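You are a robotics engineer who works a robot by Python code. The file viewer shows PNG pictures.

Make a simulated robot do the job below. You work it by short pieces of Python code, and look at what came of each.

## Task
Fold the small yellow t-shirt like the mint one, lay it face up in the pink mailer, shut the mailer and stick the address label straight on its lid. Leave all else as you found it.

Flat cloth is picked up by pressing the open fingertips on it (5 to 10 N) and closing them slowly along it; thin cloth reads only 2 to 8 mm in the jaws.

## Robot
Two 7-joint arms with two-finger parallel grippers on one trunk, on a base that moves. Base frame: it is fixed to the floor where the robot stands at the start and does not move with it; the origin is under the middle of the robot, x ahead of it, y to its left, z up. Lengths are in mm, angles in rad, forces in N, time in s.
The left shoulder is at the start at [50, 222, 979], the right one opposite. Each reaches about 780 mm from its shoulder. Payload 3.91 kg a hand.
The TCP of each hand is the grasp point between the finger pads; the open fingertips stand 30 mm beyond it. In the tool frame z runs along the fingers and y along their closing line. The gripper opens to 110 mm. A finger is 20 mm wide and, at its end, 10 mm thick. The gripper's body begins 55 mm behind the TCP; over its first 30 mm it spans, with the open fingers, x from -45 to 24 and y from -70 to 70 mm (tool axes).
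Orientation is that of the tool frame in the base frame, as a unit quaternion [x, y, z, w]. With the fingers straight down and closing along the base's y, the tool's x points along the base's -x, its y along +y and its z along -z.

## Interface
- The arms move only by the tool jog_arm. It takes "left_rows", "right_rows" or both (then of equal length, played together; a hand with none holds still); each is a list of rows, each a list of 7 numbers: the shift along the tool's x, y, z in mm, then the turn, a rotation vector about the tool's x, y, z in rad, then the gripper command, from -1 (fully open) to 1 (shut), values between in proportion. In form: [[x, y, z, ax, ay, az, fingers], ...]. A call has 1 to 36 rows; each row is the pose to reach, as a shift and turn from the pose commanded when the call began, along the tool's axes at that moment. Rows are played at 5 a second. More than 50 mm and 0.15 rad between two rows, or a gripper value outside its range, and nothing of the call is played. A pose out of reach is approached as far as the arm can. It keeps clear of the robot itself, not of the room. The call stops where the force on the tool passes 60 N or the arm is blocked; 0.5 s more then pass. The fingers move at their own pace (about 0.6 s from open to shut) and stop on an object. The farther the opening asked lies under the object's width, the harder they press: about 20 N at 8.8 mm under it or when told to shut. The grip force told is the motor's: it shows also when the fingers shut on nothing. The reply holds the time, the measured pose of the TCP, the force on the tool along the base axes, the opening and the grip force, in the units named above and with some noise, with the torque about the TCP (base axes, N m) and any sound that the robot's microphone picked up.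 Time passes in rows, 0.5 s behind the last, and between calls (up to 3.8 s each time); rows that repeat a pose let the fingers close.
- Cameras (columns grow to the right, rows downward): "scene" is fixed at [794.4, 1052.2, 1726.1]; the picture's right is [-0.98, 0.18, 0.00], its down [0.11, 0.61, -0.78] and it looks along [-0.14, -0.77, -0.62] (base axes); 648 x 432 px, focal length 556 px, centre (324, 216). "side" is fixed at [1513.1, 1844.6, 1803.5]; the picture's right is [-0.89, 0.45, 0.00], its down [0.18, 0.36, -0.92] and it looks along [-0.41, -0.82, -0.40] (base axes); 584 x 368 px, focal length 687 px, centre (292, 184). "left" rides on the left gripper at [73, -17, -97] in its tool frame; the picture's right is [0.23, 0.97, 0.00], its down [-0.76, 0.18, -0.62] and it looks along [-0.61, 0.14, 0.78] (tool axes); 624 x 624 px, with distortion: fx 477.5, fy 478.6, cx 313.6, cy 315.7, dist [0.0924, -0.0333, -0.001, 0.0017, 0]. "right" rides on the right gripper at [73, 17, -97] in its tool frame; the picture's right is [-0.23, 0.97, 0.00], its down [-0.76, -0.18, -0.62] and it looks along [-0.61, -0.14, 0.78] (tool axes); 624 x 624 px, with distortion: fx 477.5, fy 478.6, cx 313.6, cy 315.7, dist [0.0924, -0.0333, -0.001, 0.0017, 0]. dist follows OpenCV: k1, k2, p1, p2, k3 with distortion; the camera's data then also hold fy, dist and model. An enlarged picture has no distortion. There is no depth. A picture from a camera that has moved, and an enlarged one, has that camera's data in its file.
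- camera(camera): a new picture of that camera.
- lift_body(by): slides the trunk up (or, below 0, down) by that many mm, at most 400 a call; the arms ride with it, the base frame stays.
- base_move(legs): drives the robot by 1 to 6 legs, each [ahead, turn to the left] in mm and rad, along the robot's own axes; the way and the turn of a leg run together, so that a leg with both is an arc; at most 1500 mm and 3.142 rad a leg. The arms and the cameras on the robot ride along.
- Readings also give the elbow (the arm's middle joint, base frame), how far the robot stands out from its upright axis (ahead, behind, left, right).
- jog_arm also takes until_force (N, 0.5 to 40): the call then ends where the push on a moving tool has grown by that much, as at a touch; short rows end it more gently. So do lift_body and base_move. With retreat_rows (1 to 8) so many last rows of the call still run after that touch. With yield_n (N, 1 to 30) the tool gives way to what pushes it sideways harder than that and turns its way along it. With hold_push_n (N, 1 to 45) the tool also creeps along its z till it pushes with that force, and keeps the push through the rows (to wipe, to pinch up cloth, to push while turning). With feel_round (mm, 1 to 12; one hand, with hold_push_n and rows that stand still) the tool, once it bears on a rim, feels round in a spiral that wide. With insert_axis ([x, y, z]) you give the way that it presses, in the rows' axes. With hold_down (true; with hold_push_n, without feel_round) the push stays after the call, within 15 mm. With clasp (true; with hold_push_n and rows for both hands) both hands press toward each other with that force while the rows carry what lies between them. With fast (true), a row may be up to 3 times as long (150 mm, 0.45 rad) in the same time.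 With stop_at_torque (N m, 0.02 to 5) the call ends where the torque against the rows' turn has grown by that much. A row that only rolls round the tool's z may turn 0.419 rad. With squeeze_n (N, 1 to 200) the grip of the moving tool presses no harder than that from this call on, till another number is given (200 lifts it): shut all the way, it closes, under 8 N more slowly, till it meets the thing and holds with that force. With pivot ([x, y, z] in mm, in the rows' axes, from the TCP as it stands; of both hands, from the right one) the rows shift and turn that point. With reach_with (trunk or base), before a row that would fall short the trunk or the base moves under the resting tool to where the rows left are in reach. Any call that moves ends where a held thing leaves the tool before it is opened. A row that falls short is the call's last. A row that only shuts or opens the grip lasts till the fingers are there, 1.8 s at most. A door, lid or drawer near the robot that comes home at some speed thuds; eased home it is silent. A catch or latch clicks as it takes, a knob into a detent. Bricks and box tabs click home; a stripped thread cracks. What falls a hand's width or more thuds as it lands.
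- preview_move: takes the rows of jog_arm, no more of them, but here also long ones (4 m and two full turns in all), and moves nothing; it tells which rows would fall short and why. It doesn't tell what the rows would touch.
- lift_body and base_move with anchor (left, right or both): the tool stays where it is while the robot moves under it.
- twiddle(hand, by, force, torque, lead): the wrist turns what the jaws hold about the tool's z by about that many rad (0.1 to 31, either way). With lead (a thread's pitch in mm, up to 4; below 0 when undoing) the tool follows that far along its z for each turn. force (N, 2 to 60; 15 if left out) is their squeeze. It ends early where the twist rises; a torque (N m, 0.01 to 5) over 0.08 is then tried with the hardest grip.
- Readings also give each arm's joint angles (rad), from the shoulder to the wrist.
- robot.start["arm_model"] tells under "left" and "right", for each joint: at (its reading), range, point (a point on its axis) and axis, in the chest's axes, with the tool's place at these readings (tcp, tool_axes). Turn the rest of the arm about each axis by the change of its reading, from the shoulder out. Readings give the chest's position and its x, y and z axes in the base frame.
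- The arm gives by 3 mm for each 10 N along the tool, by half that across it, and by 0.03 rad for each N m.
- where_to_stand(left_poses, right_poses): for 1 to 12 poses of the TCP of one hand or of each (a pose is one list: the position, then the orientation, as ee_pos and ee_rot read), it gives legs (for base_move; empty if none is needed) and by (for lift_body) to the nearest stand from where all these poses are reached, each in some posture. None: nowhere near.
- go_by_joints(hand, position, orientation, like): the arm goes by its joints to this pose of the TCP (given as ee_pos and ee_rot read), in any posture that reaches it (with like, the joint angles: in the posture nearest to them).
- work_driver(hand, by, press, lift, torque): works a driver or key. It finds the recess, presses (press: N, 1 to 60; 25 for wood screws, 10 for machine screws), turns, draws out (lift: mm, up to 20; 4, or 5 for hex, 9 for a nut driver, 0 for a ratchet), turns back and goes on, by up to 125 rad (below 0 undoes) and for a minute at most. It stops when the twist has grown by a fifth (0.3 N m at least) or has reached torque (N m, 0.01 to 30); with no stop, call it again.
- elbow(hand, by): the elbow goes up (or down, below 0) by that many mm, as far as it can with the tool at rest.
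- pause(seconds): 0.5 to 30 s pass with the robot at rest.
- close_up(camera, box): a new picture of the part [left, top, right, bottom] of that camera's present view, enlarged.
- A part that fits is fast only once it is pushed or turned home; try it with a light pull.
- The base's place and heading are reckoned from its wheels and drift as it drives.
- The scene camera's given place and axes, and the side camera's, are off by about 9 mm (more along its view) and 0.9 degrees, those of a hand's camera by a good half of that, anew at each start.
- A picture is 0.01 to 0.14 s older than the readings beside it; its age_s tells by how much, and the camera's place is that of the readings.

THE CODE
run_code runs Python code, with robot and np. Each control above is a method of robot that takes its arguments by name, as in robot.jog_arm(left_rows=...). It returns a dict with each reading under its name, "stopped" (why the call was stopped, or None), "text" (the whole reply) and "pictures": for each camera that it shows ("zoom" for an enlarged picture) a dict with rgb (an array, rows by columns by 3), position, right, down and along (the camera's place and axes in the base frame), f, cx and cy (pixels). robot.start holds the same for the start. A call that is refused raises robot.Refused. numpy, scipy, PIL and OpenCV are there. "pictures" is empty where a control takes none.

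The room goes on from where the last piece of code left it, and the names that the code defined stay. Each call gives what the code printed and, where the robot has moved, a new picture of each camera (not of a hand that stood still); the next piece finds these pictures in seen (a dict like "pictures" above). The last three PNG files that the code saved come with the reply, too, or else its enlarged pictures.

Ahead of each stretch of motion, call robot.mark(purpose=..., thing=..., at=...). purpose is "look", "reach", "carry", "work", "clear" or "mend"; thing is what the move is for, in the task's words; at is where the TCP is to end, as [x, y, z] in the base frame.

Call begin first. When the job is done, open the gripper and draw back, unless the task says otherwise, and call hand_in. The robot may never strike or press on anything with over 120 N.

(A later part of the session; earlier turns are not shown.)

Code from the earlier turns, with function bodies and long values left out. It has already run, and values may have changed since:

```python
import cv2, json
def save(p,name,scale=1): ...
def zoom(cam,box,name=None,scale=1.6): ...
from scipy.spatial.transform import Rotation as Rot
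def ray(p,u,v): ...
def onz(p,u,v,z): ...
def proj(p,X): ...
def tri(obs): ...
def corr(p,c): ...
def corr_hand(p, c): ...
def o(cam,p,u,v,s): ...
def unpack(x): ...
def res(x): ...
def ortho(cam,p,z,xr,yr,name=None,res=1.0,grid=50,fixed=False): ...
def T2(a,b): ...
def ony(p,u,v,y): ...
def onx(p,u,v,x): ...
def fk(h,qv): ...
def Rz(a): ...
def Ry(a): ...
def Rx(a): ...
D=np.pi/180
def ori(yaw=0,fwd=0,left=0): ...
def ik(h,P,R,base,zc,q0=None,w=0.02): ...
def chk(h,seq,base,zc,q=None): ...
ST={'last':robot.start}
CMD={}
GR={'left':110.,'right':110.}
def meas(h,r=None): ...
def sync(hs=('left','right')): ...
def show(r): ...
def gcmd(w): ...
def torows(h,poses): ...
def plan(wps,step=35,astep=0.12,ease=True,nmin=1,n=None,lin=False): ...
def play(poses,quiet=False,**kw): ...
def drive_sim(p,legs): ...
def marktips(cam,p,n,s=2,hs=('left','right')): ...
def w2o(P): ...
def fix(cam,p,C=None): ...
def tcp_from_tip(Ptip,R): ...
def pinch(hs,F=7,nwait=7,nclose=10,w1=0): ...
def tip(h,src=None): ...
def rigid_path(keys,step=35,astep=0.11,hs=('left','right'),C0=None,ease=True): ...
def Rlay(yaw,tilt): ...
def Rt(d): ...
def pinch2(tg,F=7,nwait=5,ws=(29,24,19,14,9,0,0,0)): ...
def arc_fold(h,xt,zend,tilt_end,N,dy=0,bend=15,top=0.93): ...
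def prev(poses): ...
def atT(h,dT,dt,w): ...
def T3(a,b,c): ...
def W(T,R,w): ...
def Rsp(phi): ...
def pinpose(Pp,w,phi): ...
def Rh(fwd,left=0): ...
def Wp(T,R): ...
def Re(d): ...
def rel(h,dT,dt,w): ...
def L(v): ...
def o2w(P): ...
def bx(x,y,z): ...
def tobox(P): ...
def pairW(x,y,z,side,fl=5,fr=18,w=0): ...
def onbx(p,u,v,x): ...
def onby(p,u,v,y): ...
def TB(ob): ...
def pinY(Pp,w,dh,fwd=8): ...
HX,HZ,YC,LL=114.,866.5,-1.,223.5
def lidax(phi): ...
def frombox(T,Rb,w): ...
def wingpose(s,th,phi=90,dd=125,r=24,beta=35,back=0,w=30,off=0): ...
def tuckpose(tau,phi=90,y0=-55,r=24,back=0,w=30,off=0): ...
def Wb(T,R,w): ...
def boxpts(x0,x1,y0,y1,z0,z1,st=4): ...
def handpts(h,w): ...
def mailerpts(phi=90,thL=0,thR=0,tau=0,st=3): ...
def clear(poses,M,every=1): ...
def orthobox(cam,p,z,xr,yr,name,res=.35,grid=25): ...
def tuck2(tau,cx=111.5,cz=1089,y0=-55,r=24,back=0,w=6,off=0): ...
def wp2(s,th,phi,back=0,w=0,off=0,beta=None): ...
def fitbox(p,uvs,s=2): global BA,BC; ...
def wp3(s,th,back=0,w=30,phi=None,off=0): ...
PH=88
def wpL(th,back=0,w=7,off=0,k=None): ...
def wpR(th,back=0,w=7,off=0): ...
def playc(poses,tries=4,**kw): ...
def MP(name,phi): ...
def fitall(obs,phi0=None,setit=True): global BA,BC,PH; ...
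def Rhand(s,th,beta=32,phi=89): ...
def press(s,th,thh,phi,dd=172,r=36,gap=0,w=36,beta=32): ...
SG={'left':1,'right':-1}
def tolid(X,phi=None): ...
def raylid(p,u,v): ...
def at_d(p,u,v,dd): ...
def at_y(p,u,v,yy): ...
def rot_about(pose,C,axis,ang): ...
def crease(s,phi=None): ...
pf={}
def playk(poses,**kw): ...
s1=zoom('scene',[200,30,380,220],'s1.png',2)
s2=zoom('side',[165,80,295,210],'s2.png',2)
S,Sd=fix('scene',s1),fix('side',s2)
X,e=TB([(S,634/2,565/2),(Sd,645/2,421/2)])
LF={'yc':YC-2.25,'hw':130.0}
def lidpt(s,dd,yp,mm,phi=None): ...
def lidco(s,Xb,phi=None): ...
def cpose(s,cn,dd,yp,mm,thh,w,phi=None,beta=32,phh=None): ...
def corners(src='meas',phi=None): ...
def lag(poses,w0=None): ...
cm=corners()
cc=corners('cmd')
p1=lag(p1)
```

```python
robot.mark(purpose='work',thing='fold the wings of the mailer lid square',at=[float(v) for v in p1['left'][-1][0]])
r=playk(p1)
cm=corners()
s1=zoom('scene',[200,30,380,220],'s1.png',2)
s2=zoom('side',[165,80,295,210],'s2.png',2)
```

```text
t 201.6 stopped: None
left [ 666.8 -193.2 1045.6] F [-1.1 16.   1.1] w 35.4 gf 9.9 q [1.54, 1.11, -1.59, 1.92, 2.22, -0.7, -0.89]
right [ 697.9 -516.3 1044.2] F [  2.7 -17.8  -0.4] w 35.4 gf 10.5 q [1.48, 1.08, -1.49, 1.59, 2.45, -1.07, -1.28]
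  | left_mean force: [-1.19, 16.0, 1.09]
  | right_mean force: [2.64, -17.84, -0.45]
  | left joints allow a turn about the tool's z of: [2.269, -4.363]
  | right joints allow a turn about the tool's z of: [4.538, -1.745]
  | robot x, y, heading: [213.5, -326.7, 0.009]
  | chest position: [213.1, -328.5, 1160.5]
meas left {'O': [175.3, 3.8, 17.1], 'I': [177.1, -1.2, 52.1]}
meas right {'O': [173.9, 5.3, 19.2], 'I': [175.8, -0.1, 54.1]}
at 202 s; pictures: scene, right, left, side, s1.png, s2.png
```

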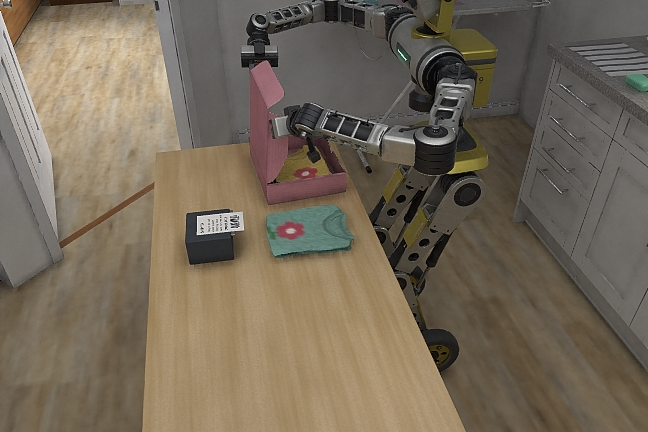

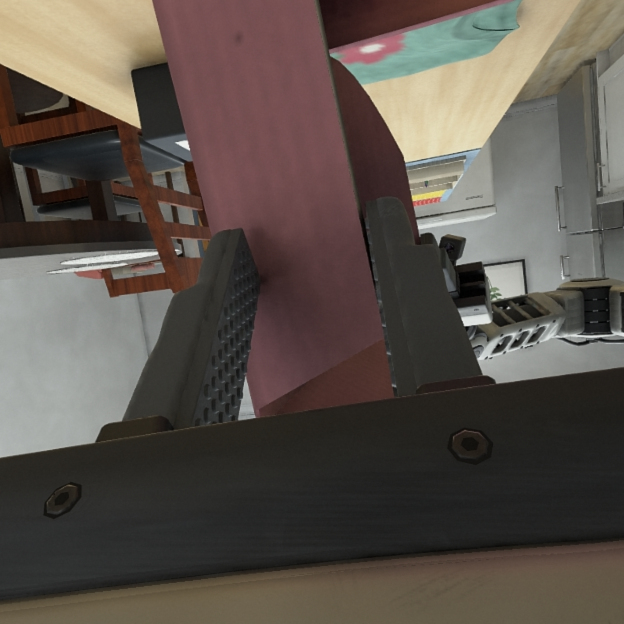

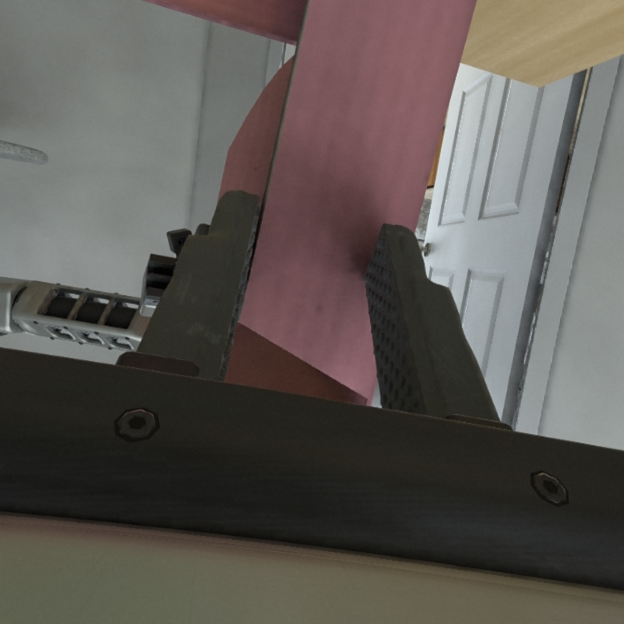

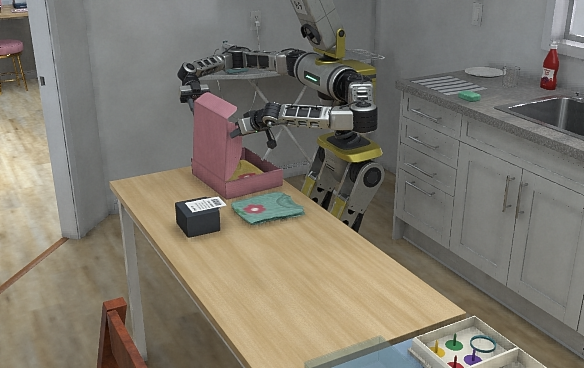

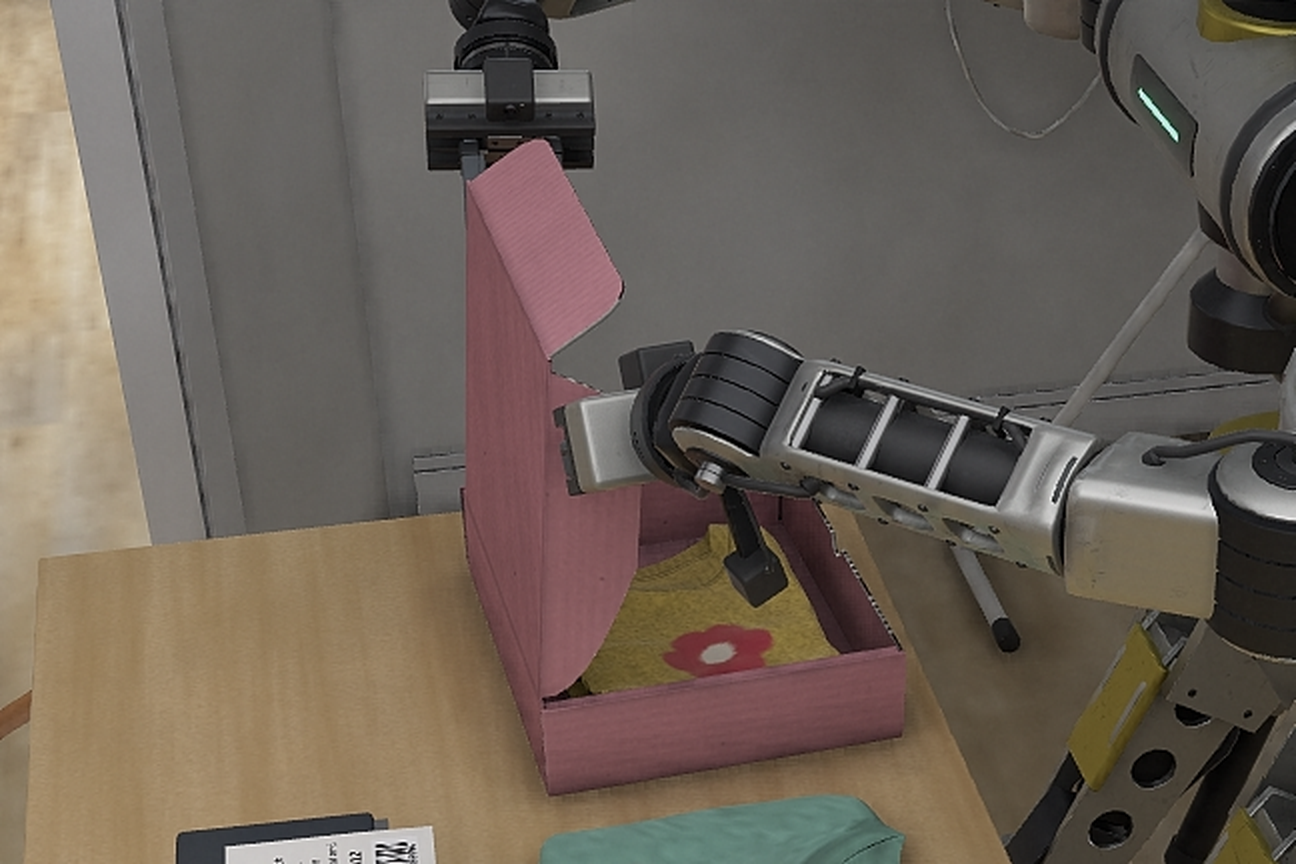

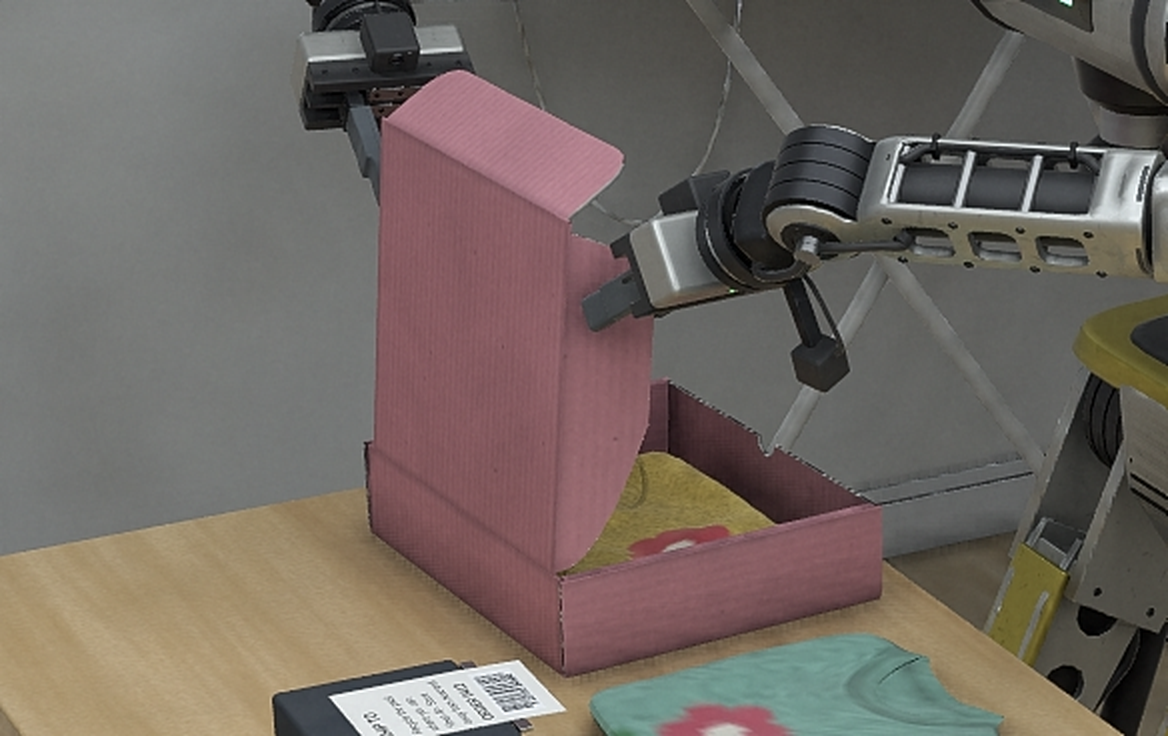

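```python
z1=zoom('scene',[255,150,315,195],'z1.png',2)
z2=zoom('side',[212,140,262,190],'z2.png',2)
pl=robot.camera(camera='left')['pictures']['left']; save(pl,'l.png',1.8)
```

```text
at 202 s; pictures: z1.png, z2.png, l.png
```

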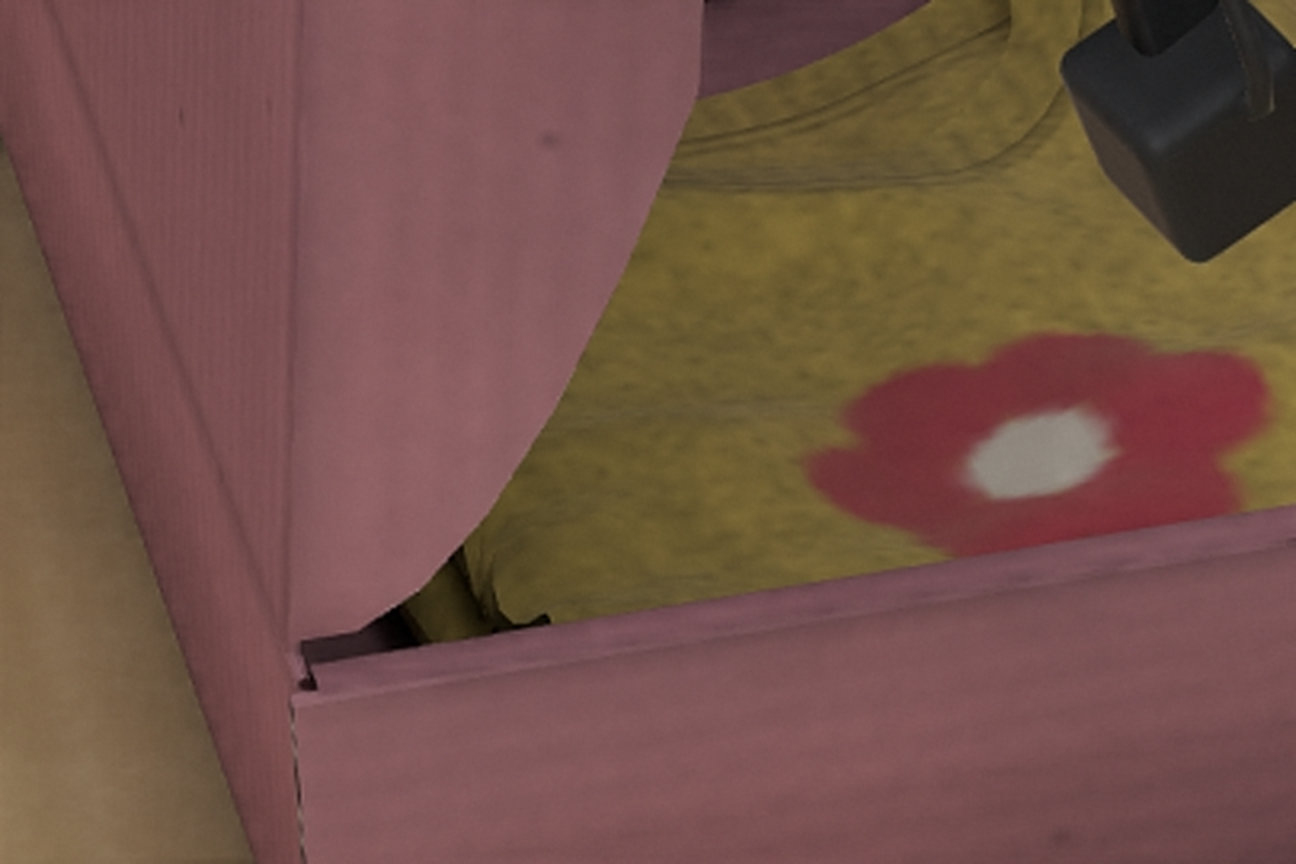

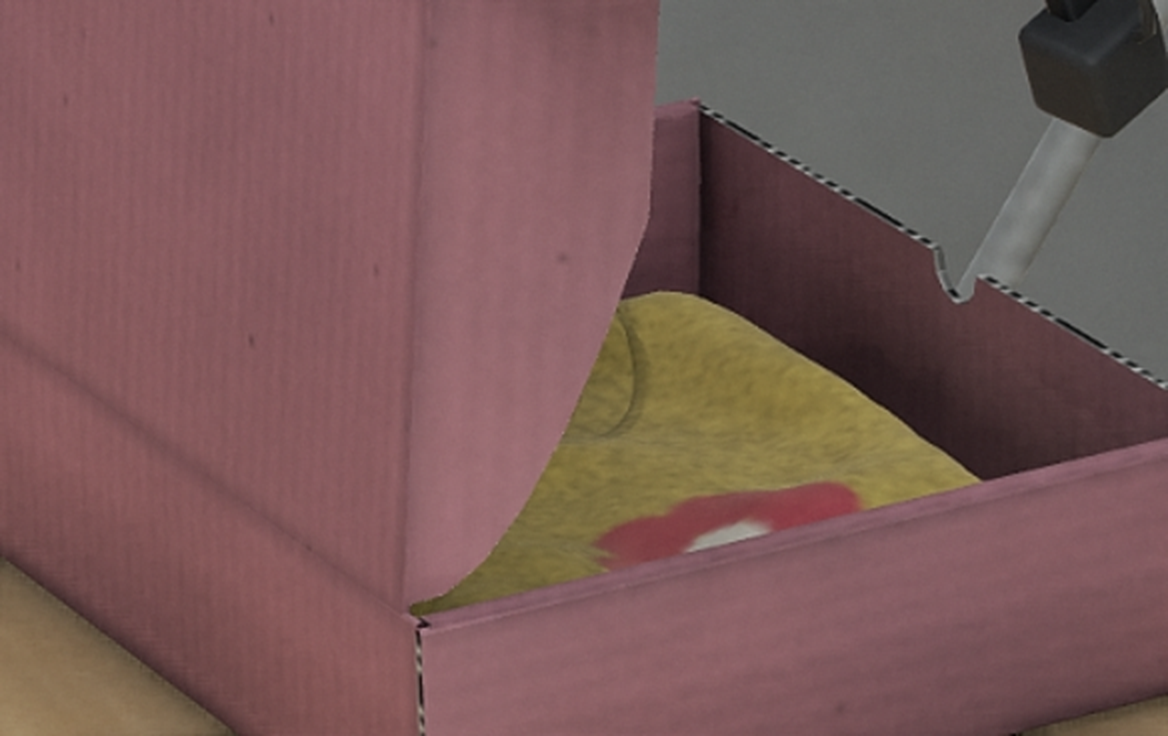

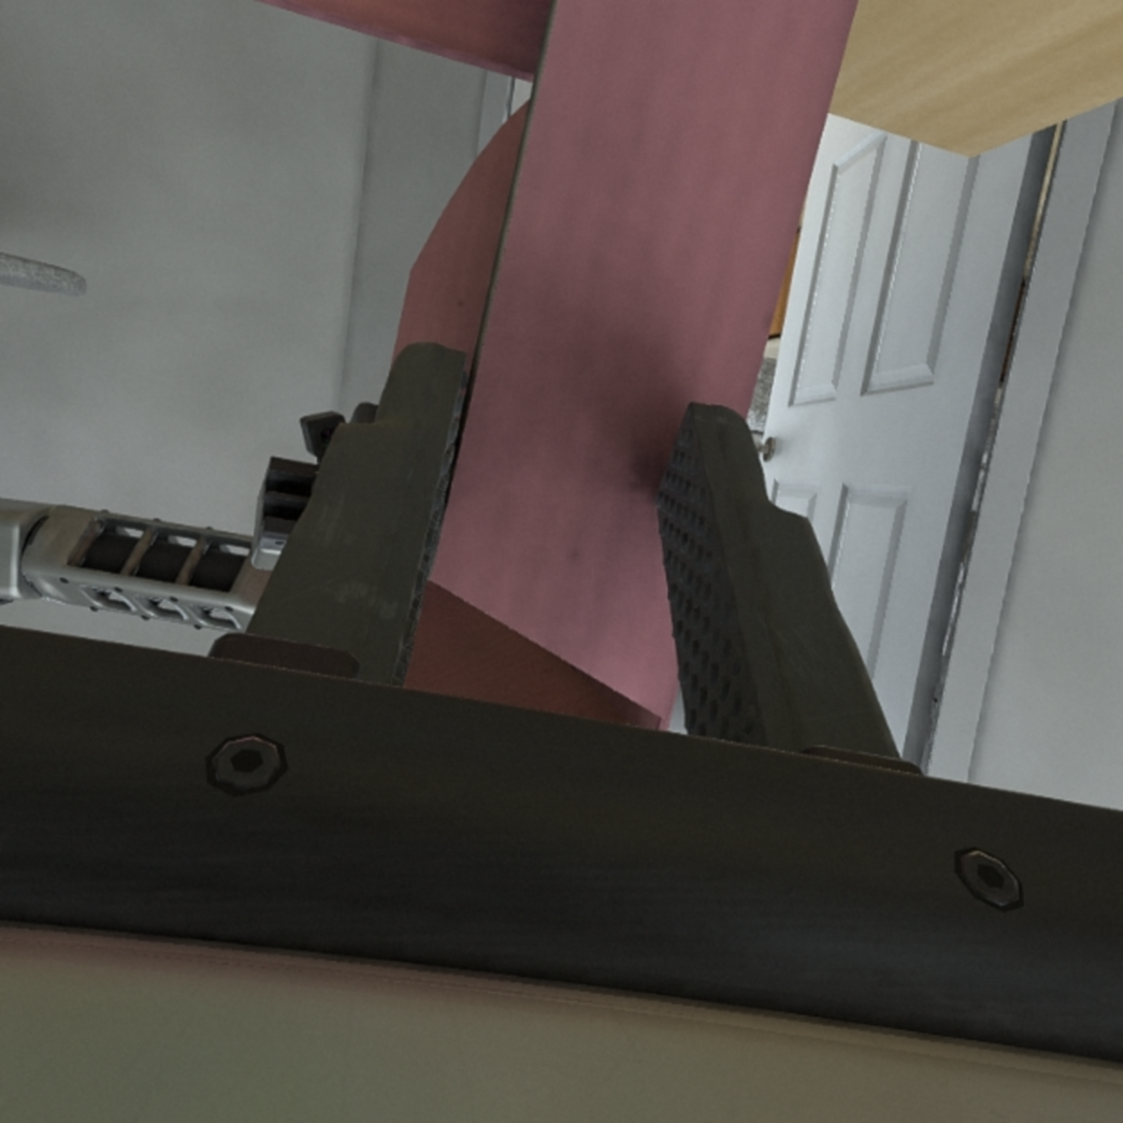

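```python
S,Sd=fix('scene',s1),fix('side',s2); Z1,Z2=fix('scene',z1),fix('side',z2)
fitall([(S,'FLb',903,735),(S,'BLb',550,795),(Sd,'FRt',668,379),(Sd,'FLb',882,597),(S,'tL',551,358),(Sd,'tL',570,219),(S,'tR',469,183),(Sd,'tR',384,118)])
for nm,a,b in(('dot',(549,140),(562,258)),('taper',(696,98),(649,215)),('root',(360,630),(442,596)),('root0',(302,641),(412,605))):
    X,e=TB([(Z1,a[0]/2,a[1]/2),(Z2,b[0]/2,b[1]/2)]); print(nm,tolid(X).round(1),e)
L_=fix('left',pl)
X,e=TB([(L_,412/1.8,268/1.8),(L_,412/1.8,268/1.8)]) if False else (None,None)
print('right taper corner via left cam',at_d(L_,412/1.8,268/1.8,98),at_d(L_,412/1.8,268/1.8,101))
cm=corners()
```

```text
fit [622.7978, -358.1045, 0.1025, 84.4527] {'FLb0': 0.2, 'BLb1': 0.3, 'FRt2': 0.8, 'FLb3': 0.4, 'tL4': 0.1, 'tL5': 0.8, 'tR6': 0.3, 'tR7': 1.1}
dot [ 86.7 139.1  32.1] [0.0, 0.0]
taper [ 97.7 148.1  50. ] [0.5, 0.5]
root [  1.8 129.5  10. ] [0.2, 0.2]
root0 [  1.1 130.3   1.5] [0.0, 0.0]
right taper corner via left cam [  98.  -116.3   51.5] [ 101.  -101.1   52.2]
meas left {'O': [174.9, 4.9, 14.3], 'I': [176.5, -0.1, 49.3]}
meas right {'O': [173.5, 4.2, 16.3], 'I': [175.1, -1.2, 51.2]}
at 202 s; pictures: none, as the robot has not moved
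```

```python
WD=52.5
cm=corners(); cc=corners('cmd')
# m offset of the real crease in my lid frame, per hand, from the edge lying on the inner pad
MO={h:cm[h]['I'][2]+(17-cm[h]['I'][1])*np.tan(8*D)+0.8-(WD*np.sin(72*D)+0.5) for h in SG}; print(MO)
def edgept(th): return WD*np.cos(th*D)+1.5*np.sin(th*D), WD*np.sin(th*D)-1.5*np.cos(th*D)
wp={}
for h,s in SG.items():
    I=cm[h]['I']; ye,me=edgept(55)
    wp[h]=[cpose(s,'I',177,I[1]+3,I[2]+1.5,7,34,phh=87),cpose(s,'I',179,I[1]+14,I[2]+3,6,38,phh=86),cpose(s,'I',183,ye+1,I[2]+2,4,46,phh=85),cpose(s,'I',186,ye+9,me-2.5+MO[h],3,54)]
pw=lag(plan(wp,step=9,astep=.1,ease=False))
prev(pw)
seq=[(55,3,3),(60,3,0),(66,2,0),(72,0,0),(78,-4,0)]
def pushedge(h,th,thh,gap=0,w=54,dd=186):
    ye,me=edgept(th); return cpose(SG[h],'I',dd,ye+gap,me-2.5+MO[h],thh,w)
def pushface(h,th,r,thh,mb,dd=186,phi=None,phh=None,give=0):
    t=th*D; yp=r*np.cos(t)+1.5*np.sin(t)-give; mm=r*np.sin(t)-1.5*np.cos(t)
    ro=0 if phh is None else ((phi or PH)-phh)
    w=(mm-mb)/np.cos(thh*D)/np.cos(ro*D)
    return cpose(SG[h],'I',dd,yp,mm+MO[h],thh,w,phi=phi,phh=phh)
test={h:pw[h]+[pushedge(h,*a) for a in seq]+[pushface(h,85,47,-8,-6),pushface(h,92,45,-11,-5),pushface(h,102,42,-12,-2),pushface(h,130,42,-8,-2),pushface(h,155,42,-4,-2)] for h in SG}
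prev(test)
```

```text
meas left {'O': [174.9, 4.9, 14.3], 'I': [176.5, -0.1, 49.3]}
meas right {'O': [173.5, 4.2, 16.3], 'I': [175.1, -1.2, 51.2]}
cmd left {'O': [175.1, -3.7, 20.1], 'I': [176.4, -7.3, 49.9]}
cmd right {'O': [175.2, -5.9, 21.5], 'I': [176.5, -9.6, 51.2]}
{'left': np.float64(2.0562403066957984), 'right': np.float64(4.141514557767074)}
rows 8 every row is in reach
rows 18 every row is in reach
at 202 s; pictures: scene, side
```

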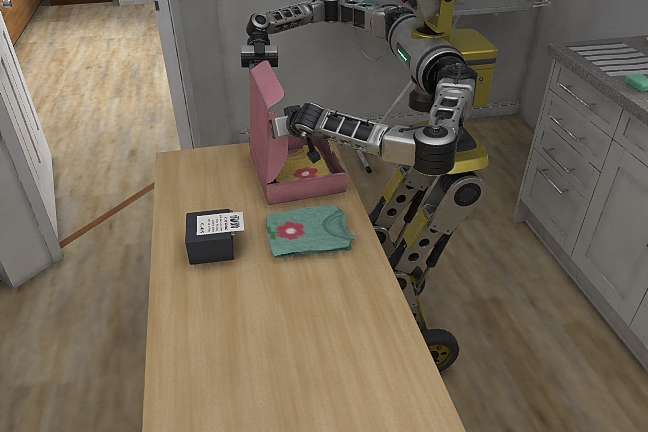

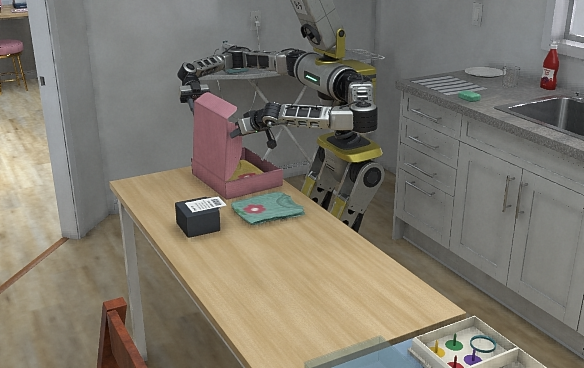

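```python
robot.mark(purpose='mend',thing='edges of the lid wings',at=[float(v) for v in pw['left'][-1][0]])
r=playc(pw)
cm=corners()
s1=zoom('scene',[200,30,380,220],'s1.png',2)
def overlay(h,name,box=[140,100,500,460],sc=1.8):
    p=zoom(h,box,name,sc); f=fix(h,p); im=cv2.imread(name); P,R=meas(h); w=ST['last'][h+'_grip_width']/2
    for sy in(-1,1):
        for dx in(-10,10):
            for dy in (w,w+10):
                u,v=proj(f,P+R@[dx,sy*dy,30])[0]*sc; cv2.circle(im,(int(round(u)),int(round(v))),3,(0,0,255),-1)
    cv2.imwrite(name,im); return f
L_=overlay('left','zl.png'); R_=overlay('right','zr.png')
```

```text
t 203.7 stopped: None
left [ 681.  -151.8 1057.5] F [ 0.6 -0.9  0.6] w 54.0 gf 0.0 q [1.49, 1.14, -1.48, 1.77, 2.36, -0.9, -1.14]
right [ 720.4 -555.  1055.9] F [-0.3 -0.7 -1.3] w 54.3 gf 0.1 q [1.47, 1.02, -1.43, 1.35, 2.49, -1.3, -1.46]
  | left joints allow a turn about the tool's z of: [1.92, -4.363]
  | right joints allow a turn about the tool's z of: [4.538, -1.571]
  | robot x, y, heading: [213.5, -326.7, 0.009]
  | chest position: [213.1, -328.5, 1160.5]
meas left {'O': [186.0, 43.3, -12.2], 'I': [186.0, 40.4, 41.7]}
meas right {'O': [184.5, 43.4, -10.2], 'I': [184.8, 40.4, 44.0]}
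at 204 s; pictures: scene, right, left, side, s1.png, zl.png, zr.png
```

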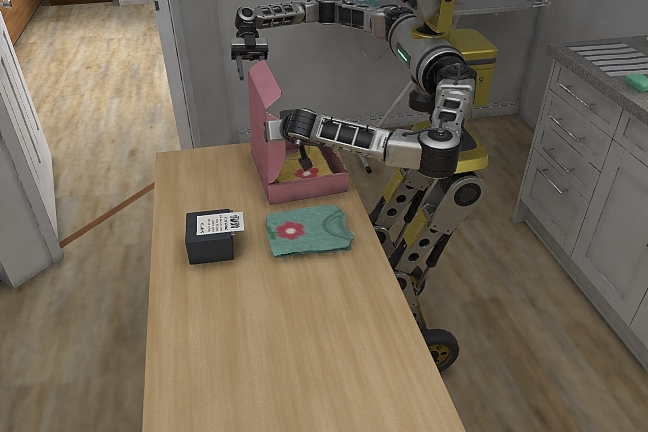

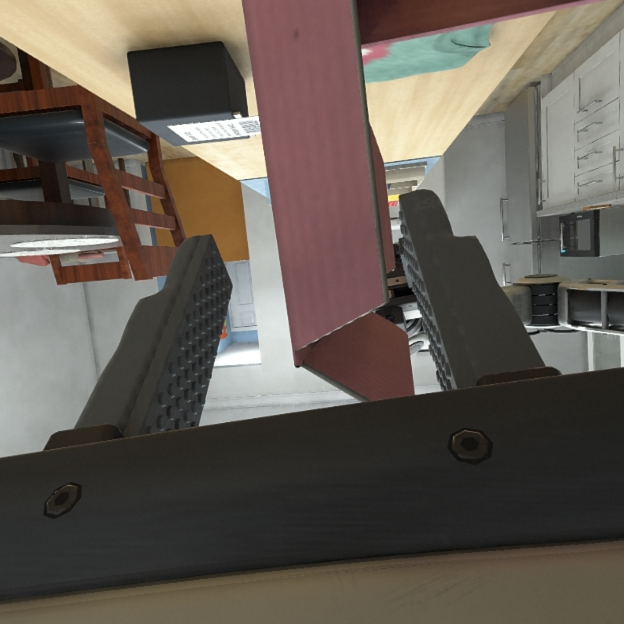

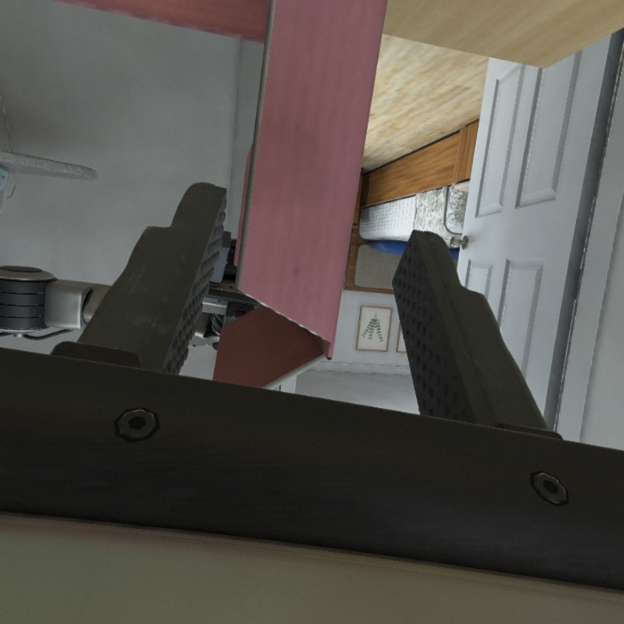

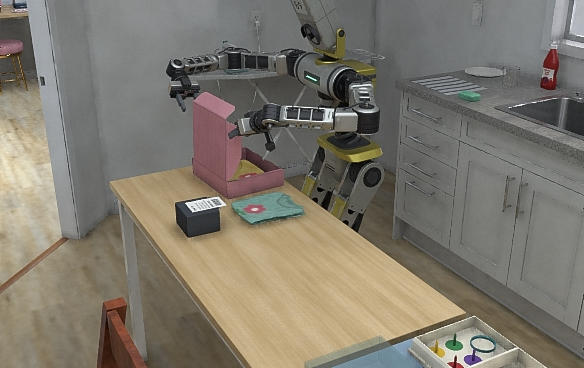

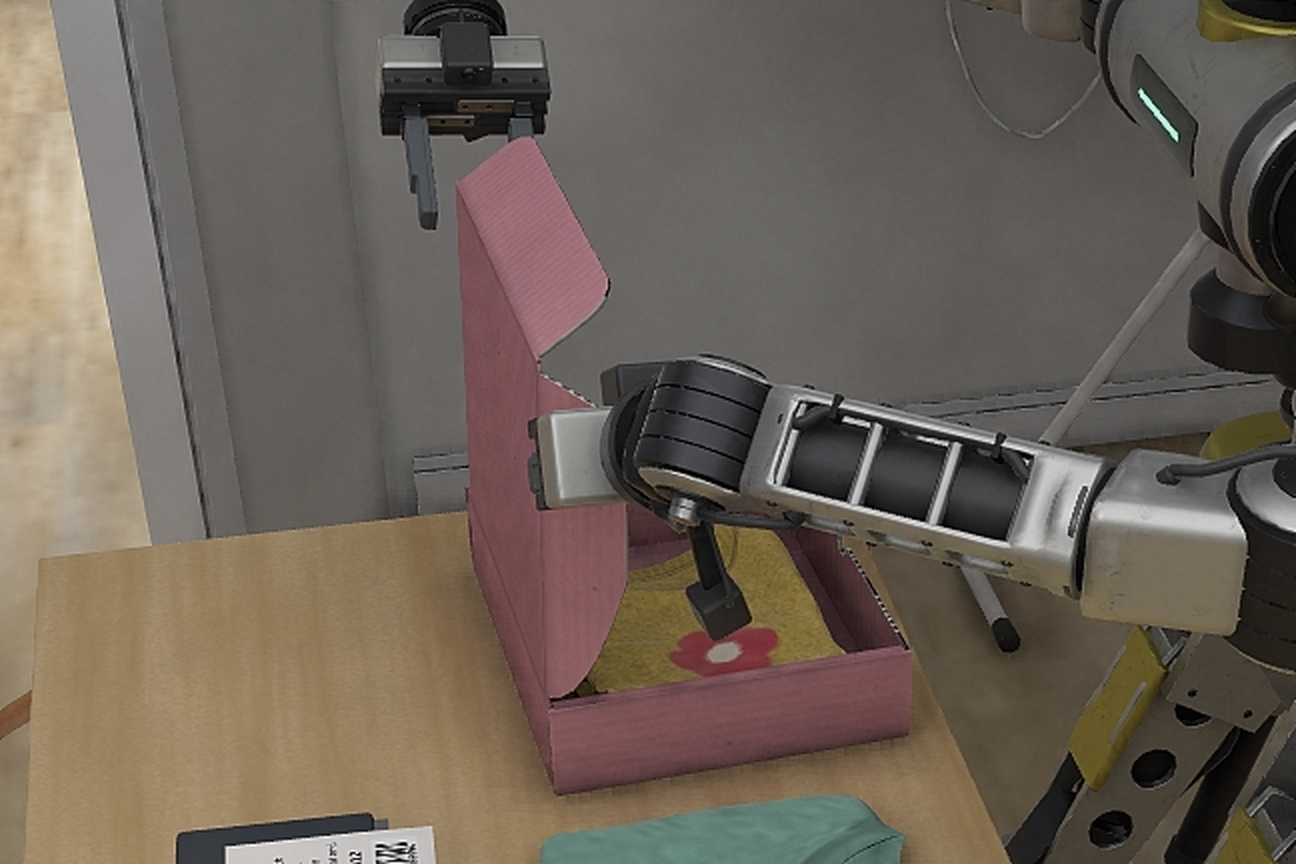

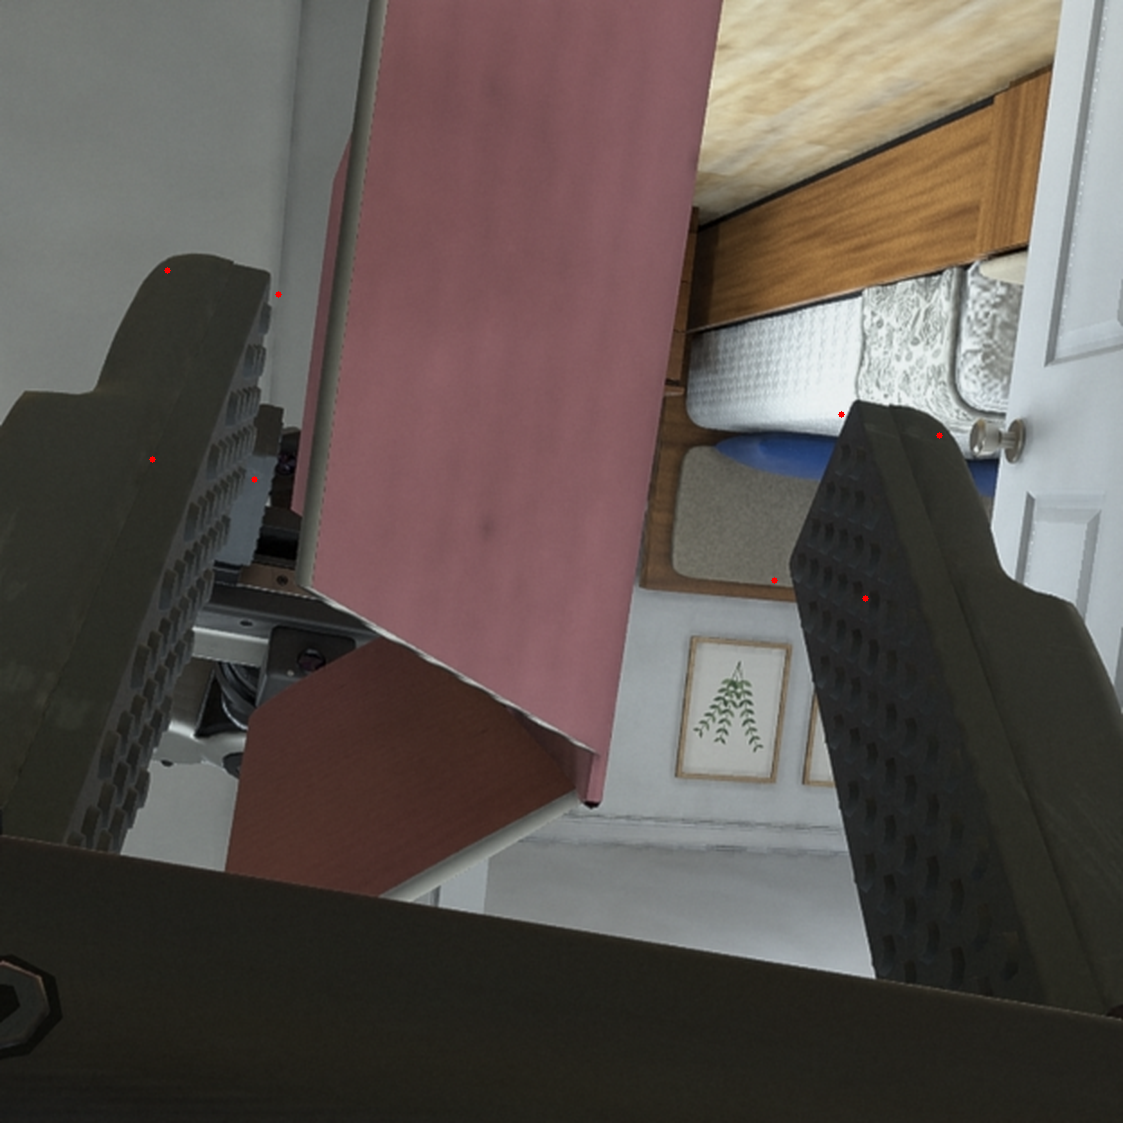

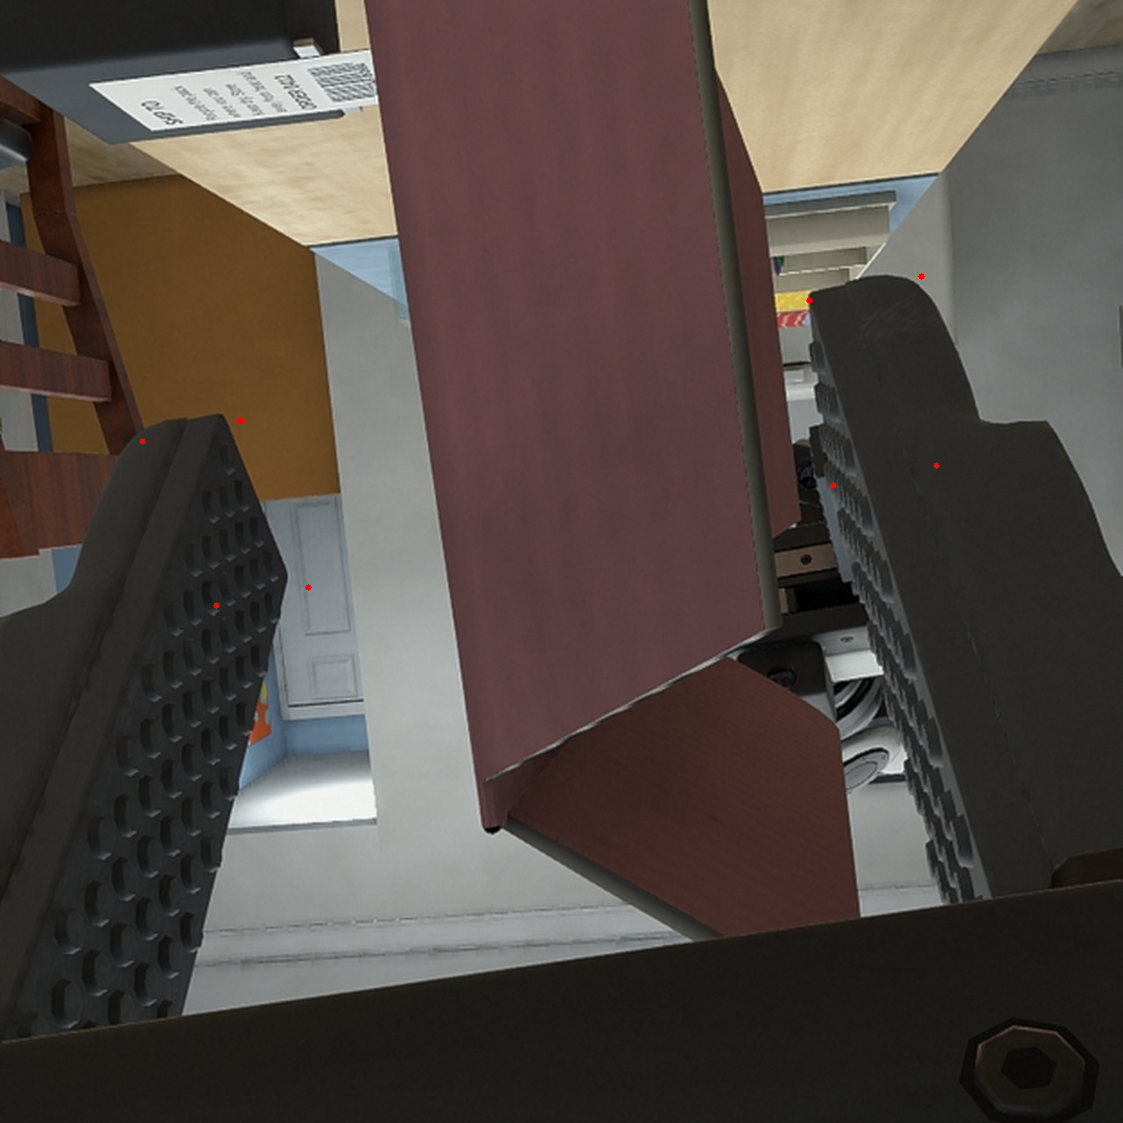

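```python
s2=zoom('side',[165,80,295,210],'s2.png',2)
S,Sd=fix('scene',s1),fix('side',s2)
sc=1.8
for h,f,cr,ed,cor,crt in(('left',L_,[(720,10),(668,370),(610,740)],[(386,10),(350,300),(316,575)],(313,588),(597,754)),('right',R_,[(366,10),(420,400),(478,780)],[(689,10),(725,300),(763,620)],(766,630),(489,779))):
    s=SG[h]
    def rl(u,v):
        o,dv=ray(f,u/sc,v/sc); a=lidco(s,tobox(o)); b=lidco(s,tobox(o+dv*100)); return a,(b-a)/100
    def aty(u,v,y): a,b=rl(u,v); return (a+b*(y-a[1])/b[1]).round(1).tolist()
    print(h,'crease silhouette',[aty(u,v,0) for u,v in cr])
    for y in(26,31,36): print(h,'edge',[aty(u,v,y) for u,v in ed],'corner',aty(*cor,y))
    print(h,'crease top',aty(*crt,1))
```

```text
left crease silhouette [[117.5, 0.0, -4.3], [162.5, 0.0, -7.0], [211.5, 0.0, -9.3]]
left edge [[135.3, 26.0, 36.9], [165.5, 26.0, 35.3], [195.3, 26.0, 33.6]] corner [196.7, 26.0, 33.6]
left edge [[136.7, 31.0, 37.0], [166.0, 31.0, 35.4], [194.9, 31.0, 33.8]] corner [196.3, 31.0, 33.8]
left edge [[138.2, 36.0, 37.1], [166.6, 36.0, 35.5], [194.6, 36.0, 33.9]] corner [196.0, 36.0, 34.0]
left crease top [213.5, 1.0, -7.6]
right crease silhouette [[115.7, 0.0, -1.9], [164.4, 0.0, -5.2], [214.8, 0.0, -7.9]]
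right edge [[133.3, 26.0, 38.2], [163.4, 26.0, 36.4], [198.0, 26.0, 34.2]] corner [199.2, 26.0, 34.3]
right edge [[134.8, 31.0, 38.3], [164.0, 31.0, 36.6], [197.6, 31.0, 34.4]] corner [198.7, 31.0, 34.5]
right edge [[136.3, 36.0, 38.4], [164.5, 36.0, 36.7], [197.1, 36.0, 34.7]] corner [198.2, 36.0, 34.8]
right crease top [214.7, 1.0, -6.1]
at 204 s; pictures: s2.png
```

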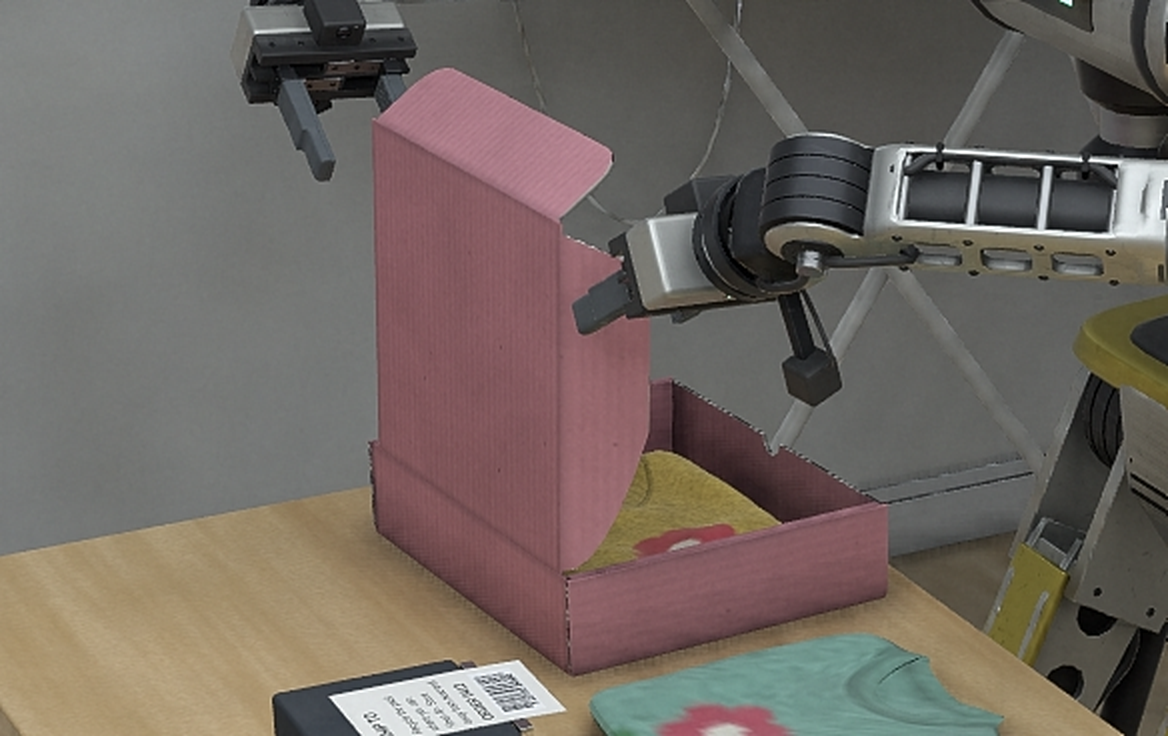

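```python
fitall([(S,'FLb',909,735),(S,'BLb',556,794),(Sd,'FRt',673,380),(Sd,'FLb',887,596),(S,'tL',539,358),(Sd,'tL',559,220),(S,'tR',456,183),(Sd,'tR',373,120)])
TH0={}
for h,f,cr,ed,cal in(('left',L_,[(720,10),(668,370),(610,740)],[(386,10),(350,300),(316,575)],.35),('right',R_,[(366,10),(420,400),(478,780)],[(689,10),(725,300),(763,620)],1.0)):
    s=SG[h]
    def rl(u,v):
        o,dv=ray(f,u/sc,v/sc); a=lidco(s,tobox(o)); b=lidco(s,tobox(o+dv*100)); return a,(b-a)/100
    def aty(u,v,y): a,b=rl(u,v); return (a+b*(y-a[1])/b[1])
    c=np.array([aty(u,v,0) for u,v in cr]); e=np.array([aty(u,v,32) for u,v in ed])
    mc=np.polyval(np.polyfit(c[:,0],c[:,2],1),186)+cal+1.5; me=np.polyval(np.polyfit(e[:,0],e[:,2],1),186)+cal
    MO[h]=mc; TH0[h]=[t for t in np.arange(40,70,.2) if edgept(t)[1]>=me-mc][0]
    print(h,c[:,2].round(1),e[:,2].round(1),'MO',round(mc,1),'edge',round(me,1),'th',TH0[h])
def pushedge(h,th,thh,gap=0,w=54,dd=186):
    ye,me=edgept(th); return cpose(SG[h],'I',dd,ye+gap,me-3+MO[h],thh,w)
pe={h:[pushedge(h,52,3,7),pushedge(h,52,3,3),pushedge(h,54,3),pushedge(h,60,3),pushedge(h,66,2),pushedge(h,72,1),pushedge(h,76,0,-.5),pushedge(h,76,0,-.5)] for h in SG}
for h in SG: print(np.array(torows(h,pe[h])).round(2))
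prev(pe)
```

```text
fit [619.2389, -357.829, 0.1038, 87.3382] {'FLb0': 0.5, 'BLb1': 0.7, 'FRt2': 2.0, 'FLb3': 0.3, 'tL4': 1.0, 'tL5': 0.8, 'tR6': 0.4, 'tR7': 1.2}
left [-1.9 -2.3 -2.1] [40.2 40.  39.9] MO -0.3 edge 40.3 th 52.20000000000017
right [ 0.4 -0.4 -0.6] [41.7 41.5 41. ] MO 2.1 edge 42.2 th 51.40000000000016
[[ -0.4  10.6  -0.7   0.    0.   -0.    0. ]
 [ -2.5  10.3   2.7   0.    0.   -0.    0. ]
 [ -4.9   9.    6.4   0.    0.   -0.    0. ]
 [ -7.3   5.6  10.    0.    0.   -0.    0. ]
 [-10.2   3.3  14.3   0.    0.   -0.    0. ]
 [-13.1   1.4  18.9   0.1   0.   -0.    0. ]
 [-15.5   0.7  22.6   0.1   0.   -0.    0. ]
 [-15.5   0.7  22.6   0.1   0.   -0.    0. ]]
[[ -1.3 -10.7   0.6  -0.    0.    0.    0. ]
 [ -3.4 -10.5   4.   -0.    0.    0.    0. ]
 [ -5.8  -9.2   7.6  -0.    0.    0.    0. ]
 [ -8.2  -5.8  11.2  -0.    0.    0.    0. ]
 [-11.   -3.4  15.5  -0.    0.    0.    0. ]
 [-14.   -1.6  20.1  -0.1   0.    0.    0. ]
 [-16.3  -0.8  23.9  -0.1   0.    0.    0. ]
 [-16.3  -0.8  23.9  -0.1   0.    0.    0. ]]
rows 8 every row is in reach
at 204 s; pictures: scene, side
```

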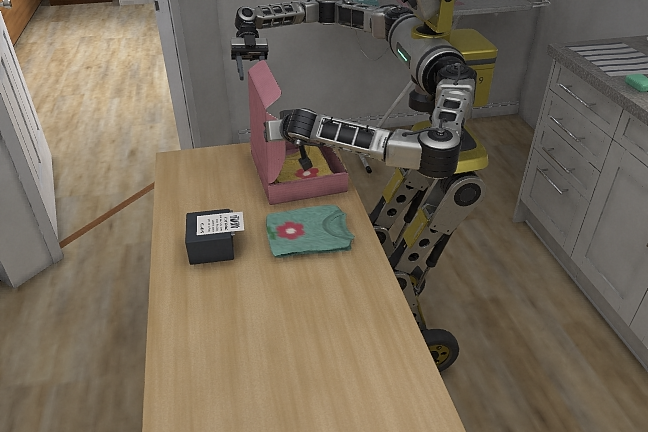

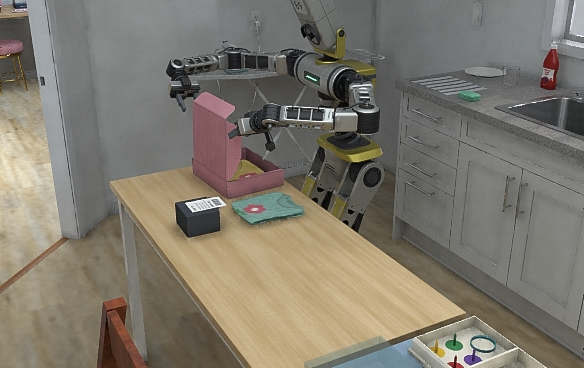

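```python
pe={h:[pushedge(h,52,3,7),pushedge(h,52,3,3),pushedge(h,54,3),pushedge(h,60,3),pushedge(h,67,2),pushedge(h,74,0,-1),
       pushface(h,82,48.5,-4,-6,give=1.5),pushface(h,89,47,-9,-6,give=2),pushface(h,95,45,-12,-4.5,give=2),pushface(h,100,43,-13,-2.5,give=2)] for h in SG}
pe=lag(pe)
for h in SG: pe[h]+=[pe[h][-1]]
print([round(p[2],1) for p in pe['left']])
robot.mark(purpose='work',thing='press in the wings of the mailer lid',at=[float(v) for v in pe['left'][-1][0]])
if prev(pe): r=playk(pe)
cm=corners()
s1=zoom('scene',[200,30,380,220],'s1.png',2)
L_=overlay('left','zl.png',sc=1.4); R_=overlay('right','zr.png',sc=1.4)
```

```text
[np.float64(54.0), 54, 54, 54, 54, 54, 54, np.float64(54.0), np.float64(53.6), np.float64(50.6), np.float64(46.3), np.float64(46.3)]
rows 12 every row is in reach
t 206.7 stopped: None
left [ 695.8 -205.4 1059. ] F [ 0.6  2.4 -0.3] w 46.8 gf 0.8 q [1.52, 0.86, -1.49, 1.51, 2.45, -1.15, -1.28]
right [ 724.5 -498.2 1057.8] F [-1.6 -4.   0.3] w 47.1 gf 0.6 q [1.51, 0.75, -1.46, 1.12, 2.5, -1.54, -1.54]
  | left_mean force: [0.62, 2.51, -0.34]
  | right_mean force: [-1.57, -3.79, -0.19]
  | left joints allow a turn about the tool's z of: [1.92, -4.538]
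  | right joints allow a turn about the tool's z of: [4.712, -1.571]
  | robot x, y, heading: [213.5, -326.7, 0.009]
  | chest position: [213.0, -328.5, 1158.8]
meas left {'O': [186.0, -18.3, -2.7], 'I': [186.0, -7.7, 42.9]}
meas right {'O': [184.6, -18.0, -1.0], 'I': [184.9, -7.3, 44.9]}
at 207 s; pictures: scene, right, left, side, s1.png, zl.png, zr.png
```

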